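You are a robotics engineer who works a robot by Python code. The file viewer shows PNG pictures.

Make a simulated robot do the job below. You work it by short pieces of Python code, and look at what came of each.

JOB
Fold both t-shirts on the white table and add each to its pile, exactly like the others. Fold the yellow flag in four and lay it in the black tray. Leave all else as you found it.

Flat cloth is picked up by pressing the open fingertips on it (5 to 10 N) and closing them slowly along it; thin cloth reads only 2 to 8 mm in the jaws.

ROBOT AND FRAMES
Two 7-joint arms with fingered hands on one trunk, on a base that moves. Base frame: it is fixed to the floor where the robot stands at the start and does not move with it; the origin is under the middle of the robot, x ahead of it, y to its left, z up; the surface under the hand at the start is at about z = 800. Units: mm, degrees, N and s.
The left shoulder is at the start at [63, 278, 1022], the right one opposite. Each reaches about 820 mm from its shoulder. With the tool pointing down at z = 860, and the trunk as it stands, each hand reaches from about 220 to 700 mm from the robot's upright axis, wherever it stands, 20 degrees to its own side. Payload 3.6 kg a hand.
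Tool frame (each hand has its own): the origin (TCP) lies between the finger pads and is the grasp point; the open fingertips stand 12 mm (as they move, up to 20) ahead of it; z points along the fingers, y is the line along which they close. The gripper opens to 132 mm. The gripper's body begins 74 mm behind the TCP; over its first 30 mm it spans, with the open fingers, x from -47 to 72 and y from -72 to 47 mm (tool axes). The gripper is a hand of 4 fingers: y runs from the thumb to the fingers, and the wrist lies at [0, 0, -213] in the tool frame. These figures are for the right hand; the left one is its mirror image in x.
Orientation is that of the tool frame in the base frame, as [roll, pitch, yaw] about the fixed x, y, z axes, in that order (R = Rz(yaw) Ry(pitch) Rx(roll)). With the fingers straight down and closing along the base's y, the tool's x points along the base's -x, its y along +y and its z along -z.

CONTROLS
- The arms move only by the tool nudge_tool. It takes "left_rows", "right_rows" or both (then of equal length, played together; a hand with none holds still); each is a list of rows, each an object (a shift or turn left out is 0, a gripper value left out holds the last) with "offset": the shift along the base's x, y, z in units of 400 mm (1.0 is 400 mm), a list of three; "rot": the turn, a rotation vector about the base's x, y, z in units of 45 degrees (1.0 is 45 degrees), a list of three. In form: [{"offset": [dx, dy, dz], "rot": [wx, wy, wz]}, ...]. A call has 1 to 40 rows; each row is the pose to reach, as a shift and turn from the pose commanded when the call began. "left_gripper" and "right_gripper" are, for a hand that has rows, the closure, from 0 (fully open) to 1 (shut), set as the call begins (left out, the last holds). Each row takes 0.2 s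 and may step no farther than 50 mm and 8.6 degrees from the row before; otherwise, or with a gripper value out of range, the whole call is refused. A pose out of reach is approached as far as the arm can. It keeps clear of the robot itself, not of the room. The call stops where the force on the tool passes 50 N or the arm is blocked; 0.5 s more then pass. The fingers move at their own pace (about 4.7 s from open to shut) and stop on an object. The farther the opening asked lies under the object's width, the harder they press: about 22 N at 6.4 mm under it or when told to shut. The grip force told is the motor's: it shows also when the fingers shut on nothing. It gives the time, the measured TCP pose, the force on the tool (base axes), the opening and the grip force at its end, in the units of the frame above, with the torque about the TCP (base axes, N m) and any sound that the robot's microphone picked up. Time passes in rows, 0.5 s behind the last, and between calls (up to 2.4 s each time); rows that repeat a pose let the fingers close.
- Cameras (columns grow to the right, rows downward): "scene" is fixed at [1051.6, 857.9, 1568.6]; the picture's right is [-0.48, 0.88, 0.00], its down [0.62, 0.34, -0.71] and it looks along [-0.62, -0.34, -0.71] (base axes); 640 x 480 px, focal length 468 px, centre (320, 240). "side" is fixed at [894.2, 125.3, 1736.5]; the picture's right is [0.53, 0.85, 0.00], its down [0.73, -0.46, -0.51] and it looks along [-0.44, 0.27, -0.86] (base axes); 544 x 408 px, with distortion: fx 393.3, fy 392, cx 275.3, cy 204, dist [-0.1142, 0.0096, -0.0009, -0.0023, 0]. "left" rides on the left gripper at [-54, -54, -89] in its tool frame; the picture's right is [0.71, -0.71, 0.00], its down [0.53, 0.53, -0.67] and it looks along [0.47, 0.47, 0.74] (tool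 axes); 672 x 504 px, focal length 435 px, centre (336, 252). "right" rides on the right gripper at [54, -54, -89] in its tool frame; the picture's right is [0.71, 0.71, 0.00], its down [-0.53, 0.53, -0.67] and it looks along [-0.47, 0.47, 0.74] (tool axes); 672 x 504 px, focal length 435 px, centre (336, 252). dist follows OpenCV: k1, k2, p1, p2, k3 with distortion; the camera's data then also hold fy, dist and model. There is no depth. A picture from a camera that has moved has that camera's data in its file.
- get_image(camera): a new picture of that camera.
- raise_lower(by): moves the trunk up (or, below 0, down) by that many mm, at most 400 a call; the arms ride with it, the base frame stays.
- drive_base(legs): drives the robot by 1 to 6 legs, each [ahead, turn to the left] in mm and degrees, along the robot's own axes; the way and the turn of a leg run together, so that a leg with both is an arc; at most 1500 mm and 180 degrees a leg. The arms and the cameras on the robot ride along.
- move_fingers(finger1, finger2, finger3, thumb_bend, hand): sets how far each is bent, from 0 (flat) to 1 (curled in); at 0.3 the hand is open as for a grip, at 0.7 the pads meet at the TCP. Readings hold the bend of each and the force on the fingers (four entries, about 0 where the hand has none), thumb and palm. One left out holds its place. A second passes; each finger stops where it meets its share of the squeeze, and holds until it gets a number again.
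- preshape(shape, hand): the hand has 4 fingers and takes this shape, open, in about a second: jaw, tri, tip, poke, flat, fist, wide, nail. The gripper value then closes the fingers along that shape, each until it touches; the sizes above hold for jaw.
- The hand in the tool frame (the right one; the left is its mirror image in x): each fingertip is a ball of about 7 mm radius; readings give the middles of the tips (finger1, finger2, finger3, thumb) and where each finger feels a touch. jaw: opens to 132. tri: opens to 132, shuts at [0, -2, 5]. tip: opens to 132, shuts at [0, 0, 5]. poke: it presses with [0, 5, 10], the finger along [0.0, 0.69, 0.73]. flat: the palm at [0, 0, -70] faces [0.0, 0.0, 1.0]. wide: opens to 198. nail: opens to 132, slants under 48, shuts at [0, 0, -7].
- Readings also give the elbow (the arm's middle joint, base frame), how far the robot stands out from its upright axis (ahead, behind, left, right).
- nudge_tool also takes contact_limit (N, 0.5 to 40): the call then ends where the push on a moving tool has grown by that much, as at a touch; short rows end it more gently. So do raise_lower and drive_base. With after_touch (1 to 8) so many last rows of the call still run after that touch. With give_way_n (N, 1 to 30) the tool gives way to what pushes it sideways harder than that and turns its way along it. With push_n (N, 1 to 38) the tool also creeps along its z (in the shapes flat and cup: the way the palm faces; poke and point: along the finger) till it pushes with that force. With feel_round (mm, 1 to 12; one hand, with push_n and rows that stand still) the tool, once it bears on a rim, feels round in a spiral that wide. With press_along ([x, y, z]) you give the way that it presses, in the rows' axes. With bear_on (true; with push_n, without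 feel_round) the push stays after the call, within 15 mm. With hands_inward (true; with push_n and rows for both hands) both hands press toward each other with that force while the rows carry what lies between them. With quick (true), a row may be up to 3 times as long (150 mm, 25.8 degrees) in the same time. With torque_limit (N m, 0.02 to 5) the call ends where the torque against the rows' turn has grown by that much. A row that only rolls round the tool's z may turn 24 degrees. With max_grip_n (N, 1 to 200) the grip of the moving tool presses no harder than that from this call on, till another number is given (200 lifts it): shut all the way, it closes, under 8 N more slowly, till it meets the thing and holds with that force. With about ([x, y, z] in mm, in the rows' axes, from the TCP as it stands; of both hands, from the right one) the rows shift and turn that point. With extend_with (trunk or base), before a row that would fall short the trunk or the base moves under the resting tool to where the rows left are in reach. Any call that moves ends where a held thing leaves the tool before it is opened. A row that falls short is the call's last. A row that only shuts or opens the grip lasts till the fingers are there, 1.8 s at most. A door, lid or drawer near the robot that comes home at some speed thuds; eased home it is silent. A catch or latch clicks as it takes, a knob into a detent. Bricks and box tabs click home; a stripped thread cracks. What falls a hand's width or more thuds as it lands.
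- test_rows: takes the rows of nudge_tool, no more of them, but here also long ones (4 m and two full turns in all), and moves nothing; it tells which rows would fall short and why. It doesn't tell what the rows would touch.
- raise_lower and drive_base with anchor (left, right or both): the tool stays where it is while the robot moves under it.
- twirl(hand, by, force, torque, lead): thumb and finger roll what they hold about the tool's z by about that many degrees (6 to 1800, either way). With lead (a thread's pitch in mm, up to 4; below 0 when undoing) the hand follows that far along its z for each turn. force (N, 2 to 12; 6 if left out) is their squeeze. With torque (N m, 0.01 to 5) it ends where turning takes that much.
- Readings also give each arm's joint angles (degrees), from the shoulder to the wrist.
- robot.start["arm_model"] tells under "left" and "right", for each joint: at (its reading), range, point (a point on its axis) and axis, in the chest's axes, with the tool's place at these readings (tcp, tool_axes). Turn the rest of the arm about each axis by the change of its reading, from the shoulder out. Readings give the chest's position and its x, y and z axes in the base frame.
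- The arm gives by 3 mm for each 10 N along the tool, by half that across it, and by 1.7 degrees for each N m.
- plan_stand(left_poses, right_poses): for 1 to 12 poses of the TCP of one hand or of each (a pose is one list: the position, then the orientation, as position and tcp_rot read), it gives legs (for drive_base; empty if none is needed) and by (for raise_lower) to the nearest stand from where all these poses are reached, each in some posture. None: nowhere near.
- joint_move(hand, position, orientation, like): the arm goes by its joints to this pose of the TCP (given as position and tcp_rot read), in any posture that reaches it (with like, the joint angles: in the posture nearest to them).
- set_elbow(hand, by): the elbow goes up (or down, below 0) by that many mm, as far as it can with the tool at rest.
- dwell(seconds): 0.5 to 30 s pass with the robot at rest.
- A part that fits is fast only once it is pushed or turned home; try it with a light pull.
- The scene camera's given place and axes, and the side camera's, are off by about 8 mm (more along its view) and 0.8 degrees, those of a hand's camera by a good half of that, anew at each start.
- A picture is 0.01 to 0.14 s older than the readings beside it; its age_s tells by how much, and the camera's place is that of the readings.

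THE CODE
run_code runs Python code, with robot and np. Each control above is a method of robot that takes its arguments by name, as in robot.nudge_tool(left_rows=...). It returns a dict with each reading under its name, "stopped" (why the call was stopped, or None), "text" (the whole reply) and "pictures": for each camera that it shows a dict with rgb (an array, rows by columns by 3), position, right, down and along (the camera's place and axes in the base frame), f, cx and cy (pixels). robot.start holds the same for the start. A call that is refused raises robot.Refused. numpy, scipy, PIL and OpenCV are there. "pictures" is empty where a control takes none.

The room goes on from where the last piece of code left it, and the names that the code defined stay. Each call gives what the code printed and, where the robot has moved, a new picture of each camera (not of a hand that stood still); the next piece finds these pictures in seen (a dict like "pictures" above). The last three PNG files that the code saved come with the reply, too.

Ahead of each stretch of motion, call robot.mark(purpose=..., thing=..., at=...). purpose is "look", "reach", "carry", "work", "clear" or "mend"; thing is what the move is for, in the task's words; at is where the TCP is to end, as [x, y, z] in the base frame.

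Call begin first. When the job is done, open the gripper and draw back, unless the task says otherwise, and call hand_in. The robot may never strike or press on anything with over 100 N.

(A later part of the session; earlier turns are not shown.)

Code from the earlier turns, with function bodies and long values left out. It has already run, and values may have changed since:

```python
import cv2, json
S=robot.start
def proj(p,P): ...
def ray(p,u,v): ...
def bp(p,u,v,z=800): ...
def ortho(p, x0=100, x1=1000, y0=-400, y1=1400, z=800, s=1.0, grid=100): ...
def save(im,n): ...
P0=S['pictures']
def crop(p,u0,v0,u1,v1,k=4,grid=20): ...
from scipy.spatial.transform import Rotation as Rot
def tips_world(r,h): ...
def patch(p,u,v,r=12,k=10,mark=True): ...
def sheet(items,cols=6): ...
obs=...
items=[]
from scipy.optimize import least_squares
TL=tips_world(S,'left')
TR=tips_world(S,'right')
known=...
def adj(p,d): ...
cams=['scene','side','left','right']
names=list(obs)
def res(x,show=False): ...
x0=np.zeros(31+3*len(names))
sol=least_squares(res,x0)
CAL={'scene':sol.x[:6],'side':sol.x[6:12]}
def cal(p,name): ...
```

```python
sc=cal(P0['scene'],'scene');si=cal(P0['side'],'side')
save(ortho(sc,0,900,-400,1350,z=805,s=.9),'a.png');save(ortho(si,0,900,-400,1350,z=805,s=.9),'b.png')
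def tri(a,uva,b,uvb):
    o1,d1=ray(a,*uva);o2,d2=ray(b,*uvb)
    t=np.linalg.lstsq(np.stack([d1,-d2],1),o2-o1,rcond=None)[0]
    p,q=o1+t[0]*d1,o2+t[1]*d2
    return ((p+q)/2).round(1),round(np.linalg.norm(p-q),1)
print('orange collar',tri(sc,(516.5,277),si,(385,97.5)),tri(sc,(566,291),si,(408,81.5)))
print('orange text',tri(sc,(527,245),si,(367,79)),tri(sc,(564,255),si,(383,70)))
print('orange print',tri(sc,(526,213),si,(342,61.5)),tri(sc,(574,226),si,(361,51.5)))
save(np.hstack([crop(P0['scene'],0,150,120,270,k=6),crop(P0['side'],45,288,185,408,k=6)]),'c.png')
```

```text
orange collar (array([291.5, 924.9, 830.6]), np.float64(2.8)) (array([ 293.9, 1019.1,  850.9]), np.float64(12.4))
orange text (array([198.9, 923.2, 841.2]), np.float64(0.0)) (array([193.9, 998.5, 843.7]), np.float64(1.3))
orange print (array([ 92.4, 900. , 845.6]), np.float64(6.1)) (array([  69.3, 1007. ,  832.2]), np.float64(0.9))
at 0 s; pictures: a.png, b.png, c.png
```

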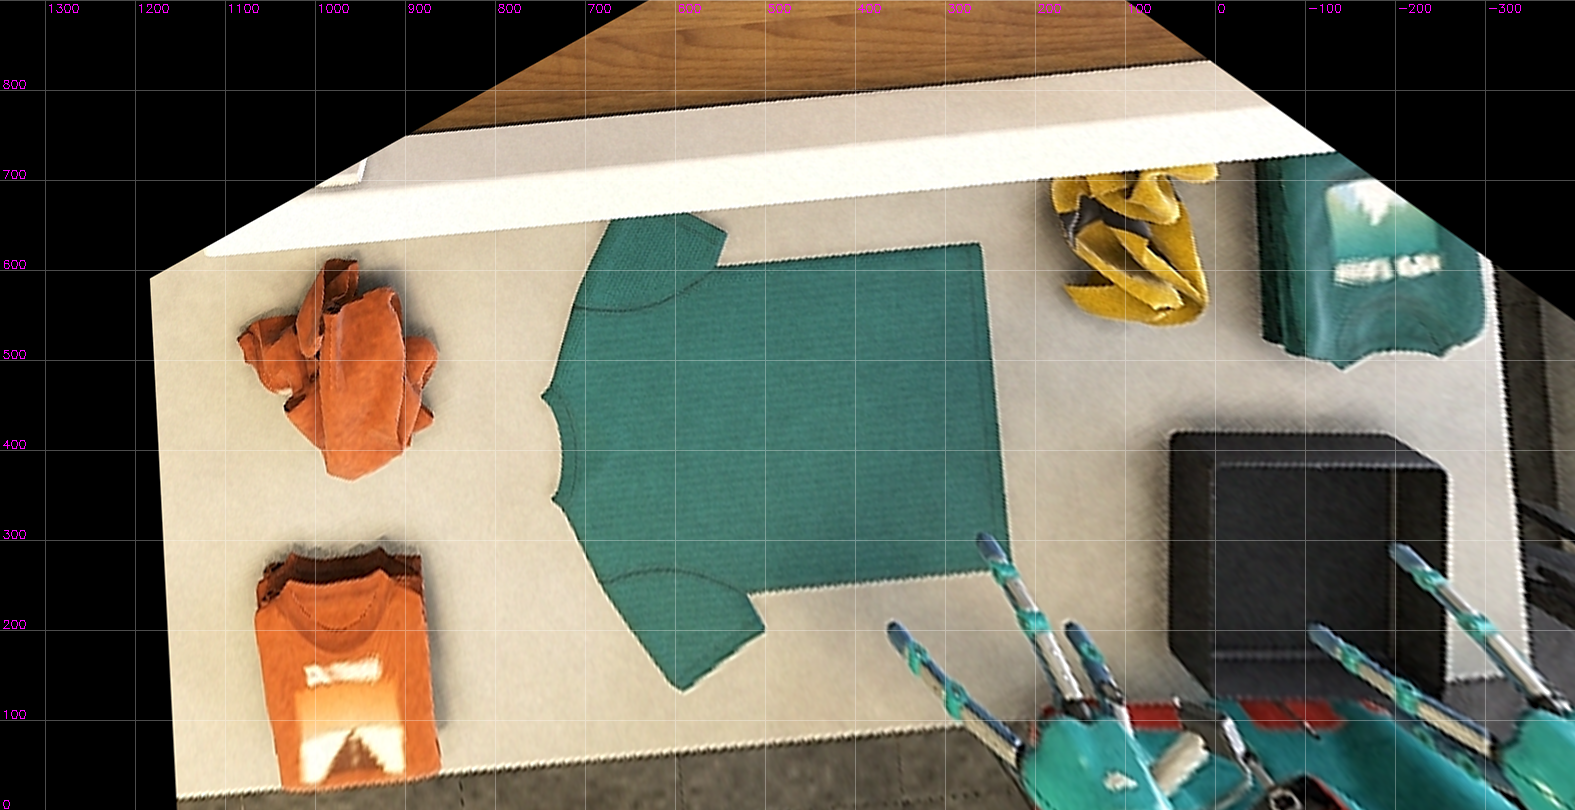

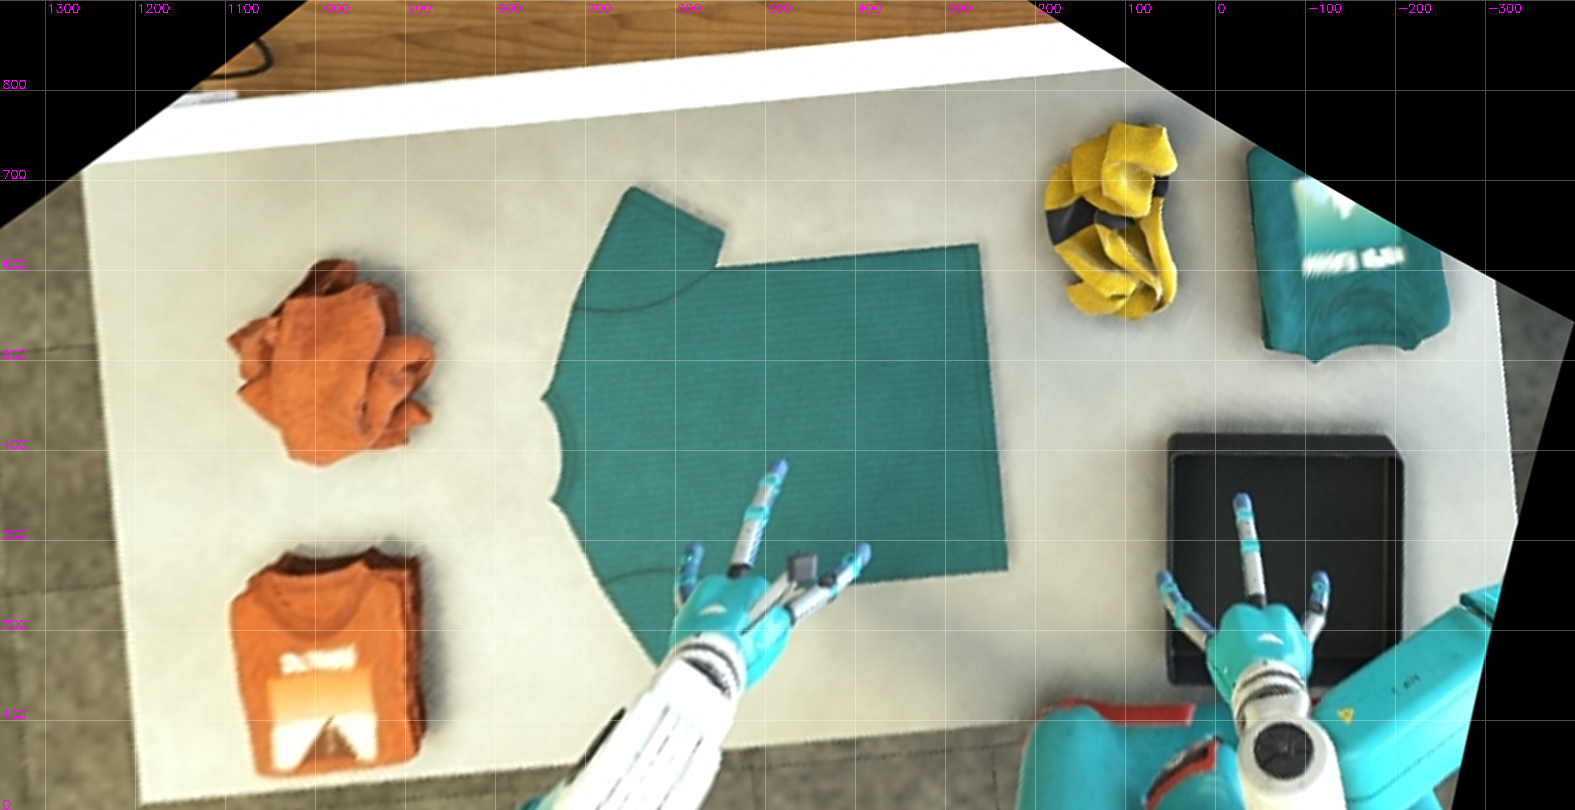

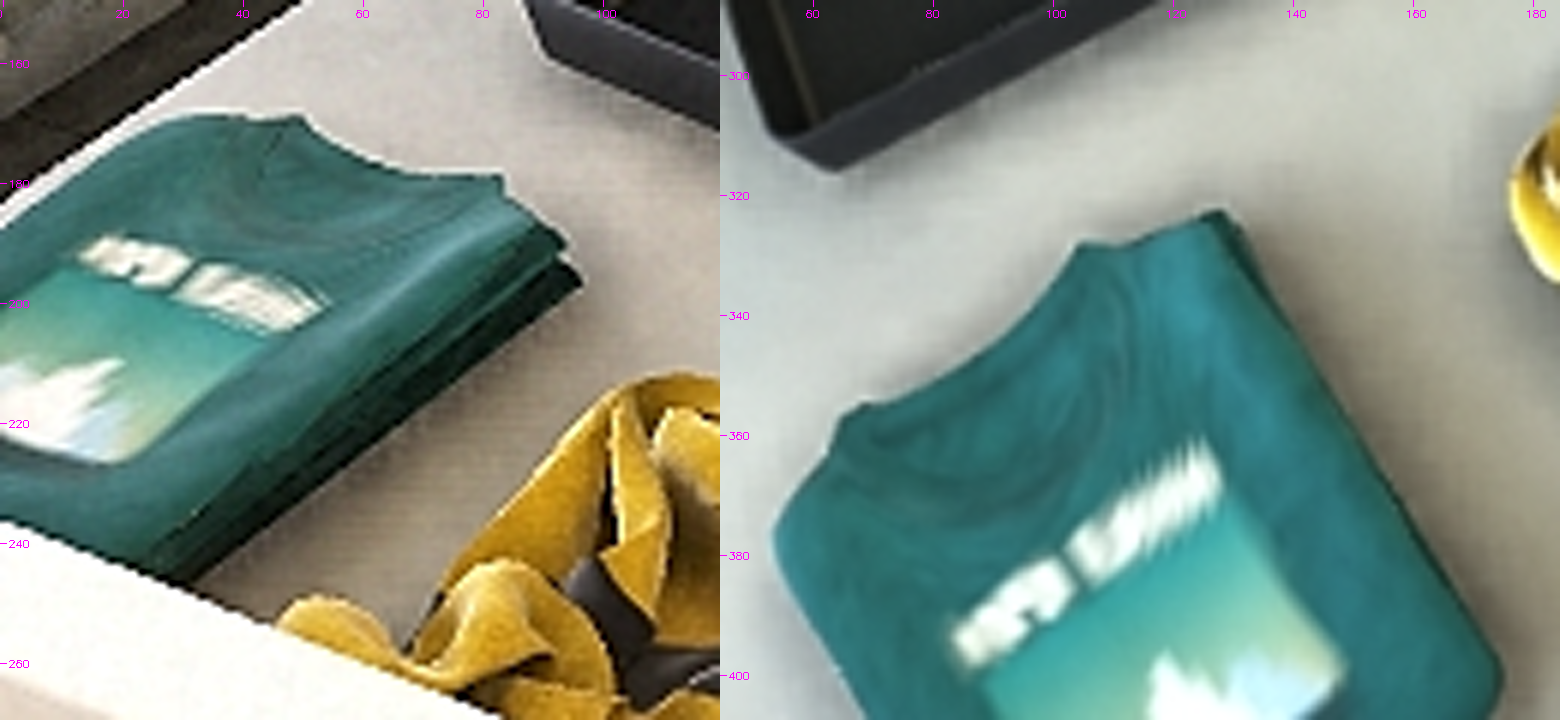

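```python
print('green collar',tri(sc,(49,169),si,(68,355)),tri(sc,(83,179),si,(104,328)))
print('green text',tri(sc,(13,192),si,(84,395)),tri(sc,(52,201),si,(127,365)))
print('green corner',tri(sc,(93,188),si,(127,323)), bp(sc,97,196,803), bp(sc,32,246,803))
print('tray',tri(sc,(152,176),si,(149,262)), bp(sc,155,186,802), bp(si,151,268,802))
print('chest red',tri(sc,(207,120),si,(104,186)))
print('wall',bp(si,300,381,803),bp(si,520,168,803))
for uv in[(345,125),(503,177),(560,191),(308,122),(75,140)]: print('floor',bp(sc,*uv,0).round())
save(np.hstack([ortho(si,450,800,-300,50,z=838,s=2,grid=50),ortho(sc,450,800,-300,50,z=838,s=2,grid=50)]),'a.png')
save(np.hstack([ortho(si,0,350,800,1150,z=840,s=2,grid=50),ortho(sc,0,350,800,1150,z=840,s=2,grid=50)]),'b.png')
AM=S['arm_model']
def fk(h,q,full=False):
    m=AM[h];R=np.eye(3);t=np.zeros(3);pts=[];axs=[]
    for i in range(7):
        a=np.array(m['axis'][i]);p=np.array(m['point'][i])
        pts.append(R@p+t);axs.append(R@a)
        Ri=Rot.from_rotvec(a*np.radians(q[i]-m['at'][i])).as_matrix()
        t=R@(p-Ri@p)+t;R=R@Ri
    P=R@np.array(m['tcp'])+t;Rt=R@np.array(m['tool_axes']).T
    return (P,Rt,np.array(pts),np.array(axs)) if full else (P,Rt)
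Rc=np.array(S['chest axes']).T;pc=np.array(S['chest position'])
for h in('left','right'):
    P,Rt,pts,_=fk(h,S[h+'_joint angles'],True);print(Rc@P+pc,(pts@Rc.T+pc).round())
```

```text
green collar (array([ 527.8, -199. ,  841.1]), np.float64(4.5)) (array([ 507.7, -105.7,  831.1]), np.float64(2.5))
green text (array([ 629.2, -198.4,  839.5]), np.float64(9.3)) (array([612.9, -88.7, 840.9]), np.float64(3.1))
green corner (array([524.2, -53.2, 833.4]), np.float64(0.8)) [519.48336475 -57.73327583 803.        ] [715.71542515 -47.84412047 803.        ]
tray (array([423.9,  53.9, 849. ]), np.float64(8.1)) [416.0714359   38.31870189 802.        ] [412.5706121   48.90518527 802.        ]
chest red (array([178.2,  38.5, 879.1]), np.float64(14.6))
wall [839.20229751 217.59983667 803.        ] [ 721.32753719 1119.12454236  803.        ]
floor [-1301.  -225.     0.]
floor [-1264.   770.     0.]
floor [-1294.  1067.     0.]
floor [-1214.  -443.     0.]
floor [ -341. -1531.     0.]
[ 409.77608306  409.59397329 1006.19071461] [[  42.  215. 1009.]
 [  63.  278. 1021.]
 [  96.  364. 1037.]
 [ 195.  554. 1087.]
 [ 274.  525. 1135.]
 [ 409.  411. 1219.]
 [ 409.  411. 1164.]]
[355.31770255  -6.76718167 954.64993873] [[  42. -215. 1009.]
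 [  64. -276. 1027.]
 [ 158. -281. 1028.]
 [ 377. -267. 1041.]
 [ 390. -181. 1083.]
 [ 355.   -8. 1167.]
 [ 355.   -7. 1112.]]
at 0 s; pictures: a.png, b.png
```

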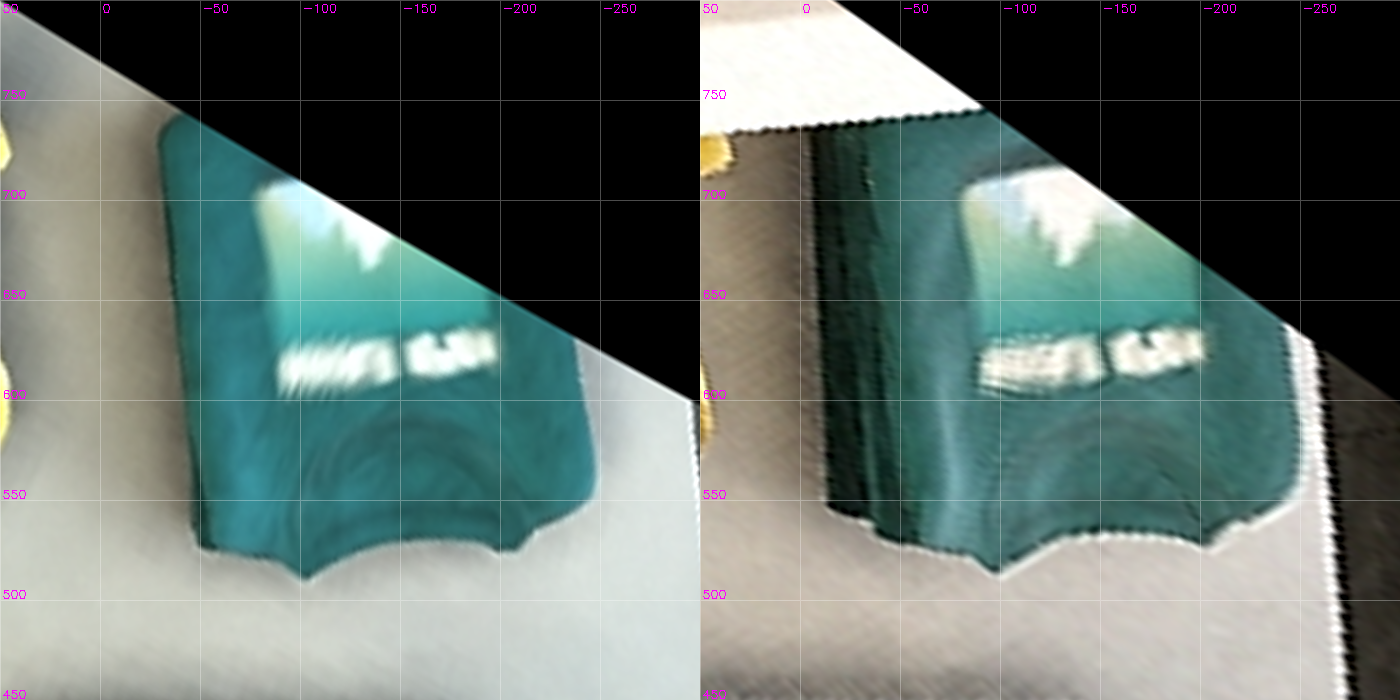

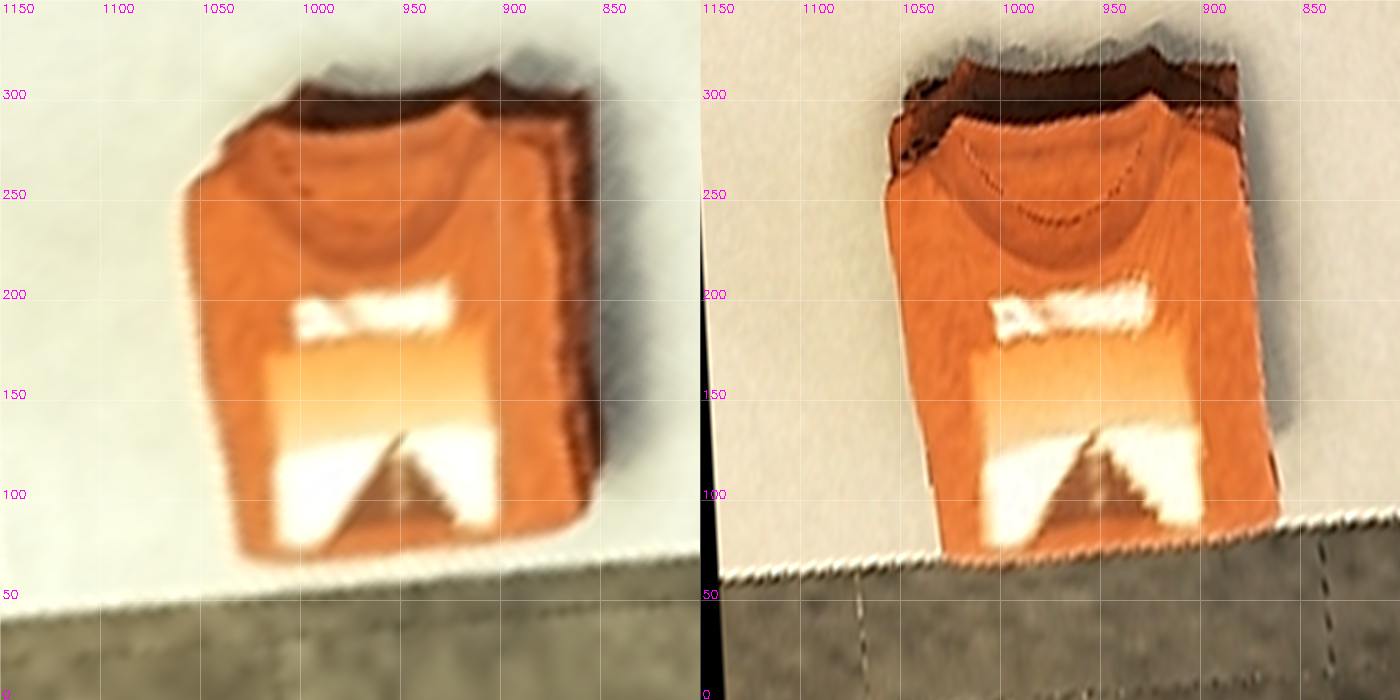

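```python
LOG=[]
def show(r,hands=('left','right'),full=False):
    global last
    last=r;LOG.append({k:v for k,v in r.items() if k not in('pictures','text')})
    print('t',r.get('time_s'),'stopped',r['stopped'],'base',r.get('robot x, y, heading'),'chest',r.get('chest position'))
    for h in hands:
        if h+'_position' in r:
            print(' ',h,r[h+'_position'],r[h+'_tcp_rot'],'F',r[h+'_contact_force'],'w',r[h+'_grip_width'],'gf',r[h+'_gripper_force'])
            if full: print('    tips',r[h+'_fingertips'],'bend',r[h+'_bend'],'ff',r[h+'_finger forces'],'\n    q',r[h+'_joint angles'],'elbow',r[h+'_elbow'])
    return r
def simlegs(p,legs):
    x,y,t=p
    for d,a in legs:
        c=d*np.sinc(np.radians(a)/2/np.pi)
        x+=c*np.cos(np.radians(t+a/2));y+=c*np.sin(np.radians(t+a/2));t+=a
    return np.array([x,y,t])
TH=5.1;VA=np.array([np.cos(np.radians(TH)),np.sin(np.radians(TH)),0]);VB=np.array([-VA[1],VA[0],0]);O=np.array([447,248,0.])
def W(a,b,z=0): return O+a*VA+b*VB+np.array([0,0,z])
def AB(p): d=np.array([p[0],p[1],0])-O;return np.array([d@VA,d@VB]).round(1)
robot.mark(purpose='reach',thing='green t-shirt',at=[170,590,900])
r=show(robot.preshape(shape='tip',hand='left'),full=True);print(r['text'])
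r=show(robot.preshape(shape='tip',hand='right'),full=True)
r=show(robot.drive_base(legs=[[-300,0],[-110,45]]));print(r['text'])
```

```text
t 0.9 stopped None base [-2.7, 1.1, -0.1] chest [23.2, 0.0, 1009.3]
  left [410.4, 409.8, 1004.8] [-179.6, 0.0, 179.7] F [0.1, 0.0, 0.0] w 132.0 gf 0.1
    tips [[-93.3, 0.6, -7.1], [-0.2, 73.2, 4.2], [94.0, 0.3, -8.1], [-0.1, -73.5, 5.3]] bend [0.08, 0.3, 0.08, 0.22] ff [0.0, 0.0, 0.0, 0.1, 0.0, 0.0] 
    q [76.6, 87.4, -36.8, 102.8, -72.3, 115.1, -50.2] elbow [195.0, 555.0, 1088.1]
  right [356.0, -7.3, 952.4] [179.8, 0.0, 179.6] F [0.0, 0.2, 0.0] w 132.0 gf 0.1
    tips [[72.8, -0.6, 4.8], [0.2, 72.0, 4.6], [-71.6, -0.2, 4.9], [0.7, -73.3, 4.4]] bend [0.3, 0.3, 0.3, 0.3] ff [0.0, 0.1, 0.1, 0.0, 0.0, 0.0] 
    q [94.9, 22.1, -46.7, 103.0, 96.3, -115.2, 11.7] elbow [377.0, -267.9, 1040.9]
time_s: 0.9
left_position: [410.4, 409.8, 1004.8]
left_tcp_rot: [-179.6, 0.0, 179.7]
left_contact_force: [0.1, 0.0, 0.0]
left_torque: [0.0, 0.02, 0.01]
left_grip_width: 132.0
left_gripper_force: 0.1
left_shape: tip
left_bend: [0.08, 0.3, 0.08, 0.22]
left_finger forces: [0.0, 0.0, 0.0, 0.1, 0.0, 0.0]
left_fingertips: [[-93.3, 0.6, -7.1], [-0.2, 73.2, 4.2], [94.0, 0.3, -8.1], [-0.1, -73.5, 5.3]]
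left_joint angles: [76.6, 87.4, -36.8, 102.8, -72.3, 115.1, -50.2]
left_elbow: [195.0, 555.0, 1088.1]
right_position: [356.0, -7.3, 952.4]
right_tcp_rot: [179.8, 0.0, 179.6]
right_contact_force: [0.0, 0.2, 0.0]
right_torque: [-0.04, 0.0, 0.0]
right_grip_width: 132.0
right_gripper_force: 0.1
right_shape: jaw
right_bend: [0.3, 0.3, 0.3, 0.3]
right_finger forces: [0.0, 0.1, 0.1, 0.0, 0.0, 0.0]
right_fingertips: [[72.8, -0.6, 4.8], [0.2, 72.0, 4.6], [-71.6, -0.2, 4.9], [0.7, -73.3, 4.4]]
right_joint angles: [94.9, 22.1, -46.7, 103.0, 96.3, -115.2, 11.7]
right_elbow: [377.0, -267.9, 1040.9]
trunk travel left (down, up): [-287.0, 389.0]
robot x, y, heading: [-2.7, 1.1, -0.1]
stands out: [520.0, 250.0, 620.0, 350.0]
chest position: [23.2, 0.0, 1009.3]
chest axes: [[0.9943, 0.0, -0.1066], [0.0, 1.0, -0.0001], [0.1066, 0.0001, 0.9943]]
t 1.8 stopped None base [-2.7, 1.1, -0.1] chest [23.2, 0.0, 1009.3]
  left [410.4, 409.9, 1004.9] [-179.6, 0.1, 179.7] F [-0.1, 0.1, 0.2] w 131.7 gf 0.0
    tips [[-96.9, -0.4, -9.1], [-0.2, 73.2, 4.2], [96.3, -1.0, -8.6], [-0.1, -73.5, 5.3]] bend [0.05, 0.3, 0.05, 0.3] ff [0.0, 0.0, 0.0, 0.1, 0.0, 0.0] 
    q [76.6, 87.5, -36.8, 102.8, -72.3, 115.1, -50.2] elbow [195.0, 555.0, 1088.1]
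  right [356.0, -7.2, 952.5] [179.8, 0.0, 179.6] F [0.0, 0.2, 0.0] w 132.0 gf 0.1
    tips [[93.9, -0.2, -7.9], [0.2, 72.0, 4.6], [-94.1, 0.6, -7.5], [0.7, -73.3, 4.4]] bend [0.07, 0.3, 0.07, 0.24] ff [0.0, 0.0, 0.0, 0.1, 0.0, 0.1] 
    q [94.9, 22.1, -46.7, 103.0, 96.3, -115.2, 11.7] elbow [376.9, -267.1, 1041.0]
t 6.6 stopped None base [-367.9, -64.7, 46.1] chest [-355.8, -47.8, 1009.5]
  left [-381.1, 516.1, 1004.7] [-179.6, 0.1, -134.4] F [0.3, -0.2, 0.1] w 131.7 gf 0.1
  right [-120.4, 186.8, 952.8] [179.8, 0.0, -134.6] F [-0.2, 0.0, 0.1] w 131.7 gf 0.0
time_s: 6.6
left_position: [-381.1, 516.1, 1004.7]
left_tcp_rot: [-179.6, 0.1, -134.4]
left_contact_force: [0.3, -0.2, 0.1]
left_torque: [0.04, 0.04, 0.0]
left_grip_width: 131.7
left_gripper_force: 0.1
left_shape: tip
left_bend: [0.05, 0.3, 0.05, 0.3]
left_finger forces: [0.0, 0.0, 0.1, 0.0, 0.1, 0.0]
left_fingertips: [[-96.9, -0.4, -9.1], [-0.2, 73.2, 4.2], [96.3, -1.0, -8.6], [-0.1, -73.5, 5.3]]
left_joint angles: [76.5, 87.6, -36.7, 102.7, -72.4, 115.1, -50.4]
left_elbow: [-635.0, 461.0, 1088.1]
right_position: [-120.4, 186.8, 952.8]
right_tcp_rot: [179.8, 0.0, -134.6]
right_contact_force: [-0.2, 0.0, 0.1]
right_torque: [-0.01, -0.03, 0.01]
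right_grip_width: 131.7
right_gripper_force: 0.0
right_shape: tip
right_bend: [0.07, 0.3, 0.06, 0.3]
right_finger forces: [0.0, 0.0, 0.0, 0.0, 0.1, 0.0]
right_fingertips: [[93.9, -0.2, -7.9], [0.2, 72.0, 4.6], [-94.1, 0.6, -7.5], [0.7, -73.3, 4.4]]
right_joint angles: [95.1, 21.8, -46.8, 102.9, 96.4, -115.1, 11.8]
right_elbow: [82.1, 21.1, 1041.1]
trunk travel left (down, up): [-287.0, 389.0]
robot x, y, heading: [-367.9, -64.7, 46.1]
stands out: [520.0, 260.0, 620.0, 350.0]
chest position: [-355.8, -47.8, 1009.5]
chest axes: [[0.6919, 0.7141, -0.1066], [-0.7182, 0.6959, 0.0], [0.0742, 0.0765, 0.9943]]
at 7 s; pictures: scene, right, left, side
```

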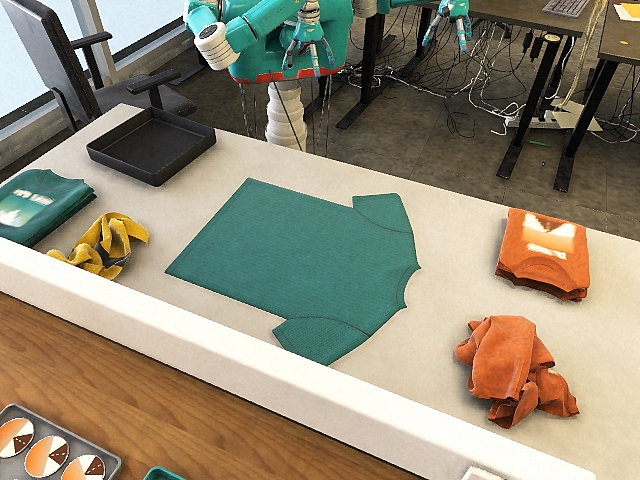

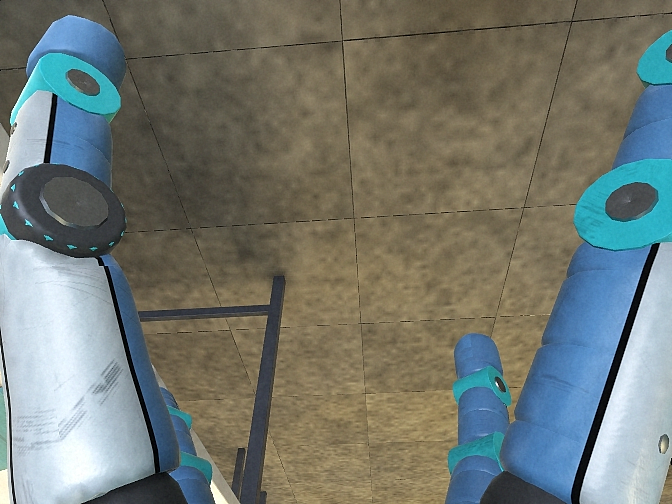

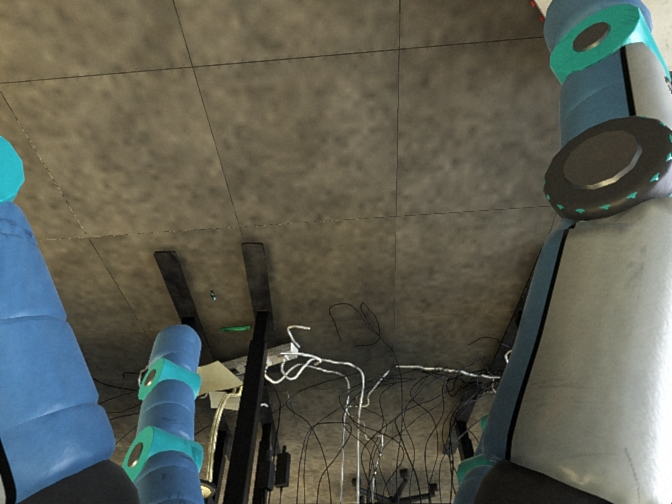

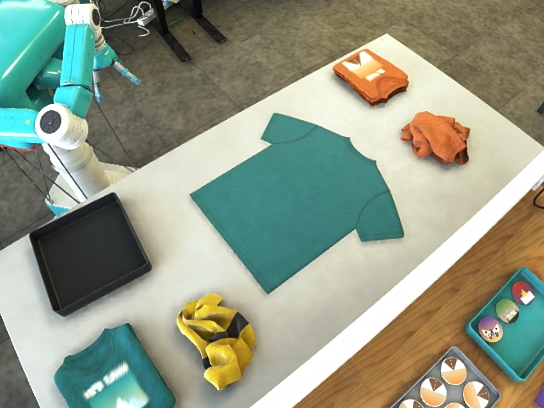

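```python
P1=dict(seen)
print('leg',bp(seen['right'],279,277,0),AB(bp(seen['right'],279,277,0)))
print('chair',bp(sc,195,108,470),bp(sc,150,82,660),bp(sc,180,72,660))
print('desk feet',bp(seen['left'],165,251,0),bp(seen['left'],252,243,0))
sc=cal(seen['scene'],'scene');si=cal(seen['side'],'side')
print('table corners',AB(bp(sc,122,103,803)),AB(bp(si,387,34,803)),AB(bp(si,544,147,803)))
def Rz(d): return Rot.from_euler('z',d,degrees=True).as_matrix()
def Rax(ax,d): ax=np.asarray(ax,float);return Rot.from_rotvec(ax/np.linalg.norm(ax)*np.radians(d)).as_matrix()
def down(yh):
    y=np.array([np.cos(np.radians(yh)),np.sin(np.radians(yh)),0]);z=np.array([0,0,-1.]);return np.stack([np.cross(y,z),y,z],1)
def chest_at(x,y,t,dz=0):
    return Rz(t)@Rc,np.array([x,y,0])+Rz(t)@(pc-np.array([-2.7,1.1,0]))+[0,0,dz]
def ik(h,P,R,ch,q0):
    Rch,pch=ch;Pl=Rch.T@(np.asarray(P)-pch);Rl=Rch.T@R
    lo,hi=np.array(AM[h]['range']).T;q=np.clip(np.array(q0,float),lo+1,hi-1)
    for it in range(150):
        p,Rt,pts,axs=fk(h,q,True)
        e=np.r_[Pl-p,200*Rot.from_matrix(Rl@Rt.T).as_rotvec()]
        if np.linalg.norm(e)<.3: break
        J=np.vstack([np.cross(axs,p-pts).T,200*axs.T])
        free=np.ones(7,bool)
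        for k in range(3):
            Jf=J*free;dq=Jf.T@np.linalg.solve(Jf@Jf.T+400*np.eye(6),e*min(1,60/np.linalg.norm(e)))
            bad=((q>=hi-1.01)&(dq>0))|((q<=lo+1.01)&(dq<0))
            if not bad.any():break
            free&=~bad
        q=np.clip(q+np.degrees(dq),lo+1,hi-1)
    return q,np.linalg.norm(e),pts@Rch.T+pch
for name,h,ab,stand,yh in[('near sleeve','left',(-245,385),(-570,215),125),('near hem','right',(-168,10),(-570,215),95),
   ('near sleeve end','left',(50,385),(-570,215),125),('near hem end','right',(-28,10),(-570,215),95),
   ('near sleeve end','left',(50,385),(-530,215),125),
   ('far sleeve','left',(245,385),(-467,215),65),('far hem','right',(168,10),(-467,215),95)]:
    st=W(*stand)
    for tilt in(0,15,30):
        R=Rax(VB,-tilt)@down(yh)
        q,e,pts=ik(h,W(*ab,820),R,chest_at(st[0],st[1],TH),S['left_joint angles'] if h=='left' else [76,87,-37,103,72,-110,50])
        print(name,tilt,q.round(),round(e,1),'elbow',pts[3].round())
```

```text
leg [  62.05955197 1168.05886086    0.        ] [-301.6  950.6]
chair [-377.63297984 -557.20247941  470.        ] [-200.21617813 -602.26187715  660.        ] [-331.23242826 -557.75343381  660.        ]
desk feet [-1278.48419888  1076.74761381     0.        ] [-1240.91209374   781.08825147     0.        ]
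table corners [-349.2 -566.7] [-349.8  980.6] [354.4 987.5]
near sleeve 0 [ 75.  55. -58. 136. -90.  97.  35.] 0.0 elbow [139. 895. 996.]
near sleeve 15 [  64.   46.  -48.  143. -106.  114.   39.] 9.8 elbow [141. 871. 927.]
near sleeve 30 [  73.   43.  -60.  143. -116.  114.   46.] 42.3 elbow [165. 849. 957.]
near hem 0 [  69.   56.  -51.  121.   87. -102.  -13.] 0.2 elbow [209. -32. 976.]
near hem 15 [ 69.  60. -54. 133.  73. -97.  -6.] 0.0 elbow [200. -47. 983.]
near hem 30 [  53.   50.  -41.  143.   49. -111.  -10.] 0.3 elbow [180. -34. 895.]
near sleeve end 0 [  87.   31.  -59.   53. -101.   97.  -22.] 0.2 elbow [ 206.  767. 1005.]
near sleeve end 15 [  81.   39.  -58.   76. -111.   89.  -10.] 0.0 elbow [188. 816. 989.]
near sleeve end 30 [  76.   44.  -58.   92. -126.   82.    0.] 0.0 elbow [170. 846. 971.]
near hem end 0 [  78.   46.  -55.   85.   82. -100.  -37.] 0.0 elbow [242.  30. 988.]
near hem end 15 [ 75.  52. -57. 101.  71. -91. -28.] 0.1 elbow [228.  -3. 988.]
near hem end 30 [ 73.  56. -61. 114.  57. -84. -18.] 0.1 elbow [215. -26. 988.]
near sleeve end 0 [ 83.  37. -59.  70. -99.  98. -12.] 0.0 elbow [233. 809. 997.]
near sleeve end 15 [  79.   43.  -58.   89. -111.   91.   -2.] 0.2 elbow [215. 844. 986.]
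near sleeve end 30 [  74.   47.  -58.  102. -126.   86.    7.] 0.0 elbow [199. 867. 971.]
far sleeve 0 [  99.    8.  -82.    3.  -79.   89. -113.] 51.9 elbow [ 314.  749. 1040.]
far sleeve 15 [  93.   19.  -58.   24. -110.   79.  -97.] 0.2 elbow [ 318.  706. 1017.]
far sleeve 30 [  83.   33.  -59.   60. -123.   73.  -76.] 0.2 elbow [302. 791. 985.]
far hem 0 [ 87.  32. -59.  47.  78. -96. -58.] 0.1 elbow [ 366.  125. 1008.]
far hem 15 [ 81.  42. -59.  72.  71. -86. -45.] 0.0 elbow [354.  65. 996.]
far hem 30 [ 78.  48. -62.  89.  59. -77. -32.] 0.3 elbow [340.  27. 991.]
at 7 s; pictures: none, as the robot has not moved
```

```python
def base(): return np.array(last['robot x, y, heading'])
tg=W(-655,225)
def mk(x): return [[x[0],x[2]],[x[1],0],[90,TH-base()[2]-x[2]]]
s=least_squares(lambda x:np.r_[simlegs(base(),mk(x))[:2]-tg[:2],(x[0]-90)*.1],[90,300,30])
legs=[[round(float(a),1),round(float(b),1)] for a,b in mk(s.x)];print(legs,simlegs(base(),legs),tg)
robot.mark(purpose='reach',thing='green t-shirt',at=[150,594,900])
r=show(robot.drive_base(legs=legs),full=True);print(AB(base()))
```

```text
[[90.0, 36.5], [343.9, 0.0], [90.0, -77.5]] [-225.23599997  413.80567819    5.1       ] [-225.40811464  413.88347527    0.        ]
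t 14.5 stopped None base [-224.8, 462.8, 4.9] chest [-203.2, 464.1, 1009.2]
  left [146.6, 906.0, 1004.6] [-179.6, 0.1, -175.2] F [-0.1, 0.0, -0.3] w 131.7 gf 0.1
    tips [[-96.9, -0.4, -9.1], [-0.2, 73.2, 4.2], [96.3, -1.0, -8.6], [-0.1, -73.5, 5.3]] bend [0.05, 0.3, 0.05, 0.3] ff [0.0, 0.0, 0.0, 0.0, 0.0, 0.0] 
    q [76.6, 87.3, -36.7, 102.8, -72.4, 115.2, -50.1] elbow [-81.0, 1031.0, 1087.0]
  right [128.5, 486.3, 953.0] [179.8, 0.0, -175.4] F [-0.3, 0.0, -0.2] w 131.7 gf 0.0
    tips [[93.9, -0.2, -7.9], [0.2, 72.0, 4.6], [-94.1, 0.6, -7.5], [0.7, -73.3, 4.4]] bend [0.07, 0.3, 0.06, 0.3] ff [0.0, 0.0, 0.0, 0.0, 0.0, 0.0] 
    q [95.0, 22.1, -46.7, 103.1, 96.4, -115.2, 11.8] elbow [172.9, 228.9, 1040.8]
[-650.   273.7]
at 15 s; pictures: scene, right, left, side
```

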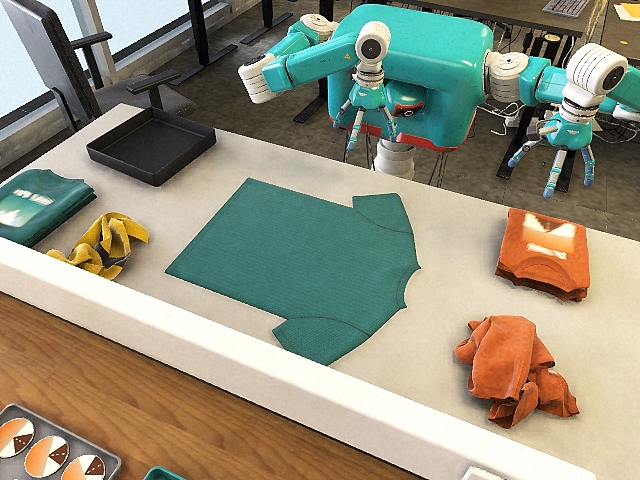

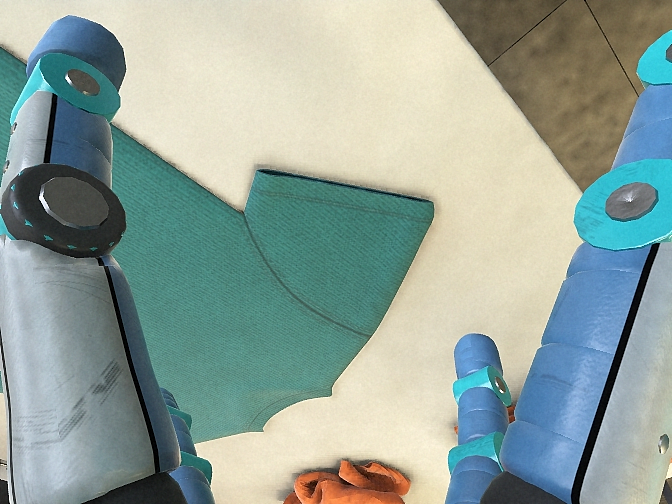

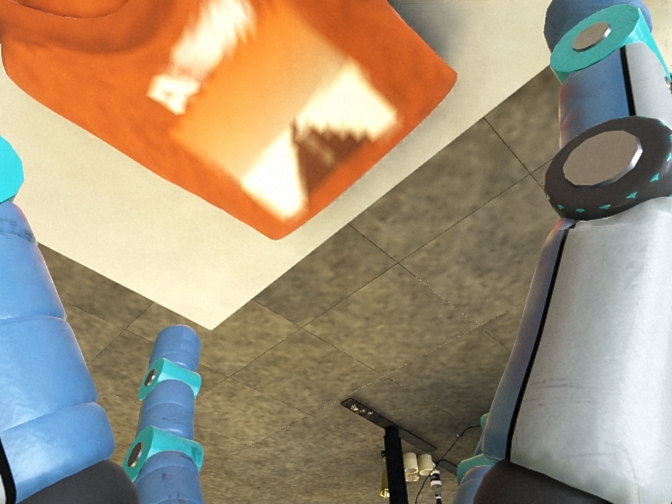

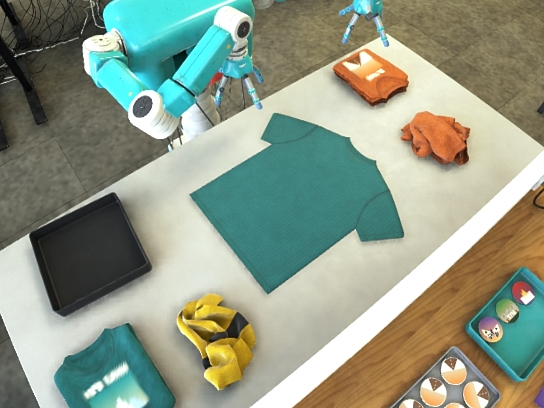

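```python
from scipy.interpolate import PchipInterpolator, CubicSpline
from scipy.spatial.transform import Slerp
def pose(h,r=None):
    r=r or last
    return np.array(r[h+'_position'],float),Rot.from_euler('xyz',r[h+'_tcp_rot'],degrees=True).as_matrix()
def dense(start,wps,n=400):
    Ps=np.array([start[0]]+[w[0] for w in wps],float);Rs=Rot.from_matrix(np.array([start[1]]+[w[1] for w in wps]))
    return Ps,Rs
def plan(paths,step=35,rstep=7,starts=None,ease=True,hold=0,nmin=2):
    """paths: {hand:[(P,R),...]} equal length; smooth, synchronous"""
    hs=list(paths);st={h:(starts[h] if starts and h in starts else pose(h)) for h in hs}
    D={h:dense(st[h],paths[h]) for h in hs}
    seg=np.max([np.maximum(np.linalg.norm(np.diff(D[h][0],axis=0),axis=1)/step,np.degrees((D[h][1][1:]*D[h][1][:-1].inv()).magnitude())/rstep) for h in hs],0)
    seg=np.maximum(seg,1e-3);T=np.r_[0,np.cumsum(seg)]
    F={h:(PchipInterpolator(T,D[h][0]),Slerp(T,D[h][1])) for h in hs}
    n=max(nmin,int(np.ceil(T[-1]))+(1 if ease else 0))
    while True:
        w=np.ones(n)
        if ease and n>3: w[0]=.55;w[-1]=.45
        t=np.clip(np.cumsum(w)/w.sum()*T[-1],0,T[-1]);rows={};ok=True
        for h in hs:
            P=F[h][0](t);R=F[h][1](t);R0=Rot.from_matrix(st[h][1])
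            dP=np.linalg.norm(np.diff(np.vstack([st[h][0],P]),axis=0),axis=1)
            RR=Rot.concatenate([R0,R]);dR=np.degrees((RR[1:]*RR[:-1].inv()).magnitude())
            if dP.max()>min(49,step*1.35) or dR.max()>8.4: ok=False
            rv=np.degrees((R*R0.inv()).as_rotvec())
            rows[h+'_rows']=[{'offset':((P[i]-st[h][0])/400).tolist(),'rot':(rv[i]/45).tolist()} for i in range(n)]
            rows[h+'_rows']+=[rows[h+'_rows'][-1]]*hold
        if ok: return rows
        n+=1
def test(paths,**k):
    rows=plan(paths,**k);r=robot.test_rows(**rows);print(len(list(rows.values())[0]),'rows:',r['text']);return r
def go(paths,step=35,rstep=7,starts=None,ease=True,hold=0,nmin=2,full=False,**kw):
    rows=plan(paths,step,rstep,starts,ease,hold,nmin)
    r=robot.nudge_tool(**rows,**kw);show(r,hands=list(paths),full=full)
    extra=[l for l in r['text'].split('\n') if not l.startswith(('left_','right_','time_s','trunk travel','robot x','stands out','chest '))]
    if extra: print('  >>',extra)
    return r
def op(w): return float(np.clip(1-w/132,0,1))
RL=down(TH+180);RR=down(TH)
paths={'left':[(W(-270,480,930),down(TH+150)),(W(-267,371,860),RL)],'right':[(W(-200,100,915),down(TH+30)),(W(-172,17,860),RR)]}
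test(paths)
```

```text
14 rows: every row is in reach
left fingertips at the last pose, as now bent (base frame): [[139.0, 689.0, 870.0], [74.0, 587.0, 856.0], [156.0, 498.0, 870.0], [220.0, 600.0, 856.0]]
right fingertips at the last pose, as now bent (base frame): [[265.0, 343.0, 869.0], [345.0, 256.0, 857.0], [282.0, 156.0, 870.0], [201.0, 243.0, 857.0]]
at 15 s; pictures: scene, side
```

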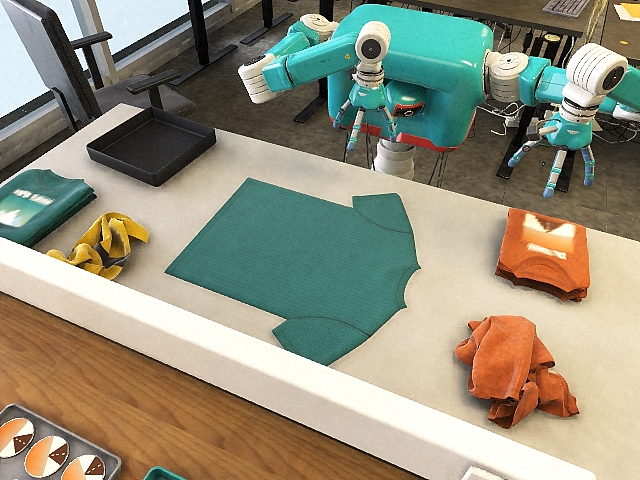

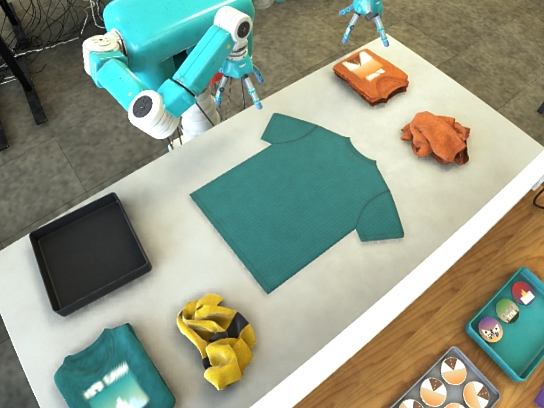

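```python
paths={'left':[(W(-270,480,930),down(TH+150)),(W(-267,371,845),RL)],'right':[(W(-200,100,915),down(TH+30)),(W(-172,17,845),RR)]}
robot.mark(purpose='reach',thing='green t-shirt',at=W(-267,371,845).round().tolist())
r=go(paths,full=True,left_gripper=op(42),right_gripper=op(42))
```

```text
t 18.4 stopped None base [-224.8, 462.8, 4.9] chest [-203.2, 464.1, 1009.5]
  left [147.1, 594.0, 846.1] [179.9, 0.0, -85.1] F [-4.9, -1.8, 2.5] w 41.7 gf 0.0
    tips [[-93.0, 0.4, -7.4], [-0.2, 26.2, 5.3], [94.5, -0.3, -7.0], [0.2, -26.9, 4.8]] bend [0.07, 0.57, 0.07, 0.57] ff [0.1, 0.1, 0.0, 0.0, 0.0, 0.1] 
    q [94.7, 46.0, -72.6, 116.4, -83.2, 88.4, 90.0] elbow [92.9, 879.1, 1064.9]
  right [274.3, 249.4, 844.5] [-179.9, 0.3, 95.2] F [-1.1, 0.6, -0.3] w 42.3 gf 0.0
    tips [[91.8, 0.7, -6.3], [0.5, 28.3, 4.6], [-91.7, 0.0, -5.2], [0.3, -28.2, 4.6]] bend [0.09, 0.57, 0.09, 0.57] ff [0.0, 0.0, 0.0, 0.1, 0.0, 0.0] 
    q [86.5, 65.0, -70.4, 103.6, 96.2, -89.7, 57.1] elbow [113.9, 8.9, 1059.0]
  >> ["left joints allow a turn about the tool's z of: [260.0, -80.0]", "right joints allow a turn about the tool's z of: [110.0, -230.0]"]
at 18 s; pictures: scene, right, left, side
```

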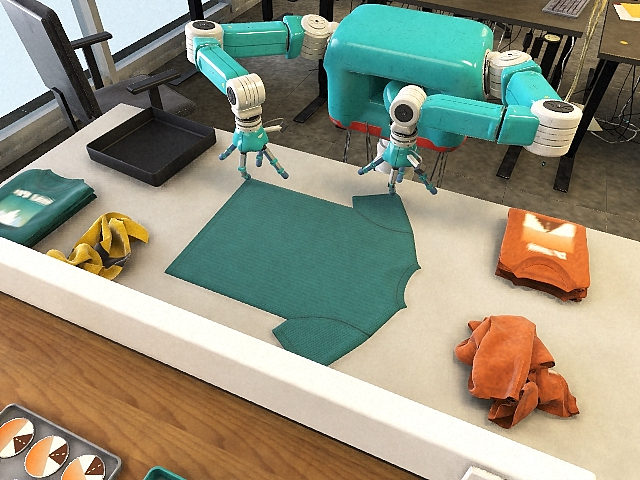

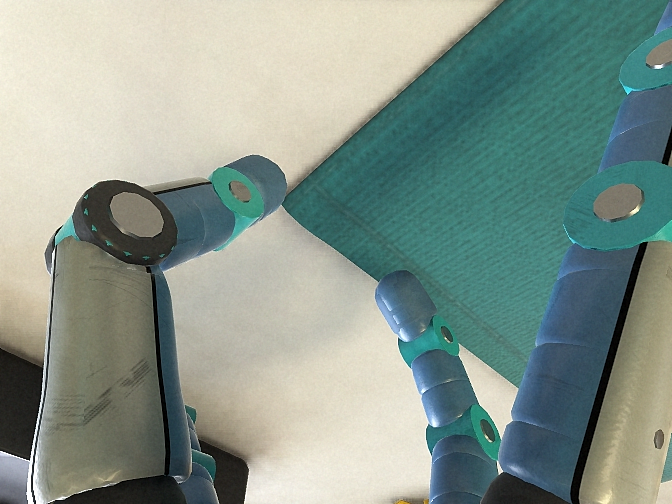

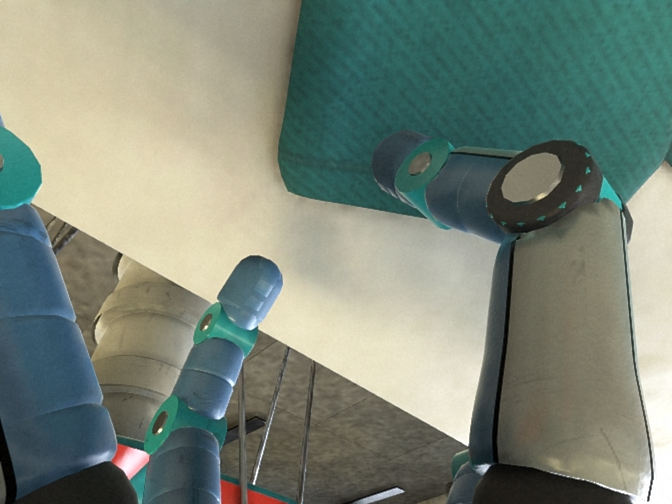

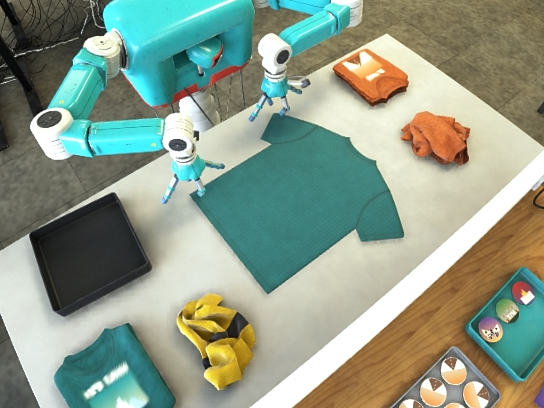

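```python
r=robot.get_image(camera='left');print(r['text'])
for h in('left','right'):
    p=seen[h];print(h,proj(p,tips_world(last,h)).round())
print('J',AB(bp(seen['left'],288,191,805)),AB(bp(seen['left'],279,160,805)),'B',AB(bp(seen['right'],282,206,805)))
save(np.hstack([ortho(seen['left'],70,270,500,700,z=805,s=3,grid=20),ortho(seen['right'],200,400,150,350,z=805,s=3,grid=20)]),'a.png')
```

```text
taken
left [[-89. -51.]
 [275. 274.]
 [522. 394.]
 [413. 169.]]
right [[750. -39.]
 [403. 282.]
 [156. 390.]
 [256. 169.]]
J [-288.6  374.9] [-281.2  385.2] B [-174.4   -8.9]
at 18 s; pictures: a.png
```

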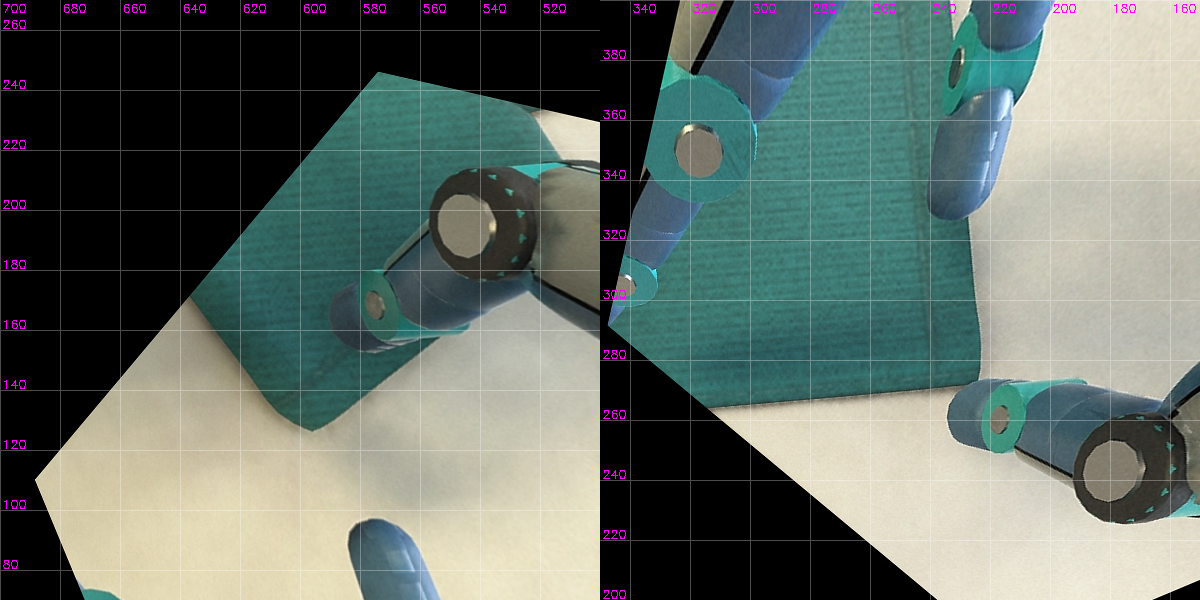

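```python
P2=dict(seen);R2=last
def circ(p,T,extra=None):
    im=p['rgb'].copy();uv=proj(p,T)
    for t,(u,v) in zip(T,uv):
        d=(t-p['position'])@p['along']
        cv2.circle(im,(int(u),int(v)),int(7*435/d),(255,0,0),1)
    return im
save(np.vstack([np.hstack([circ(P0[h],tips_world(S,h)) for h in('left','right')]),np.hstack([circ(P2[h],tips_world(R2,h)) for h in('left','right')])]),'a.png')
```

```text
at 18 s; pictures: a.png
```

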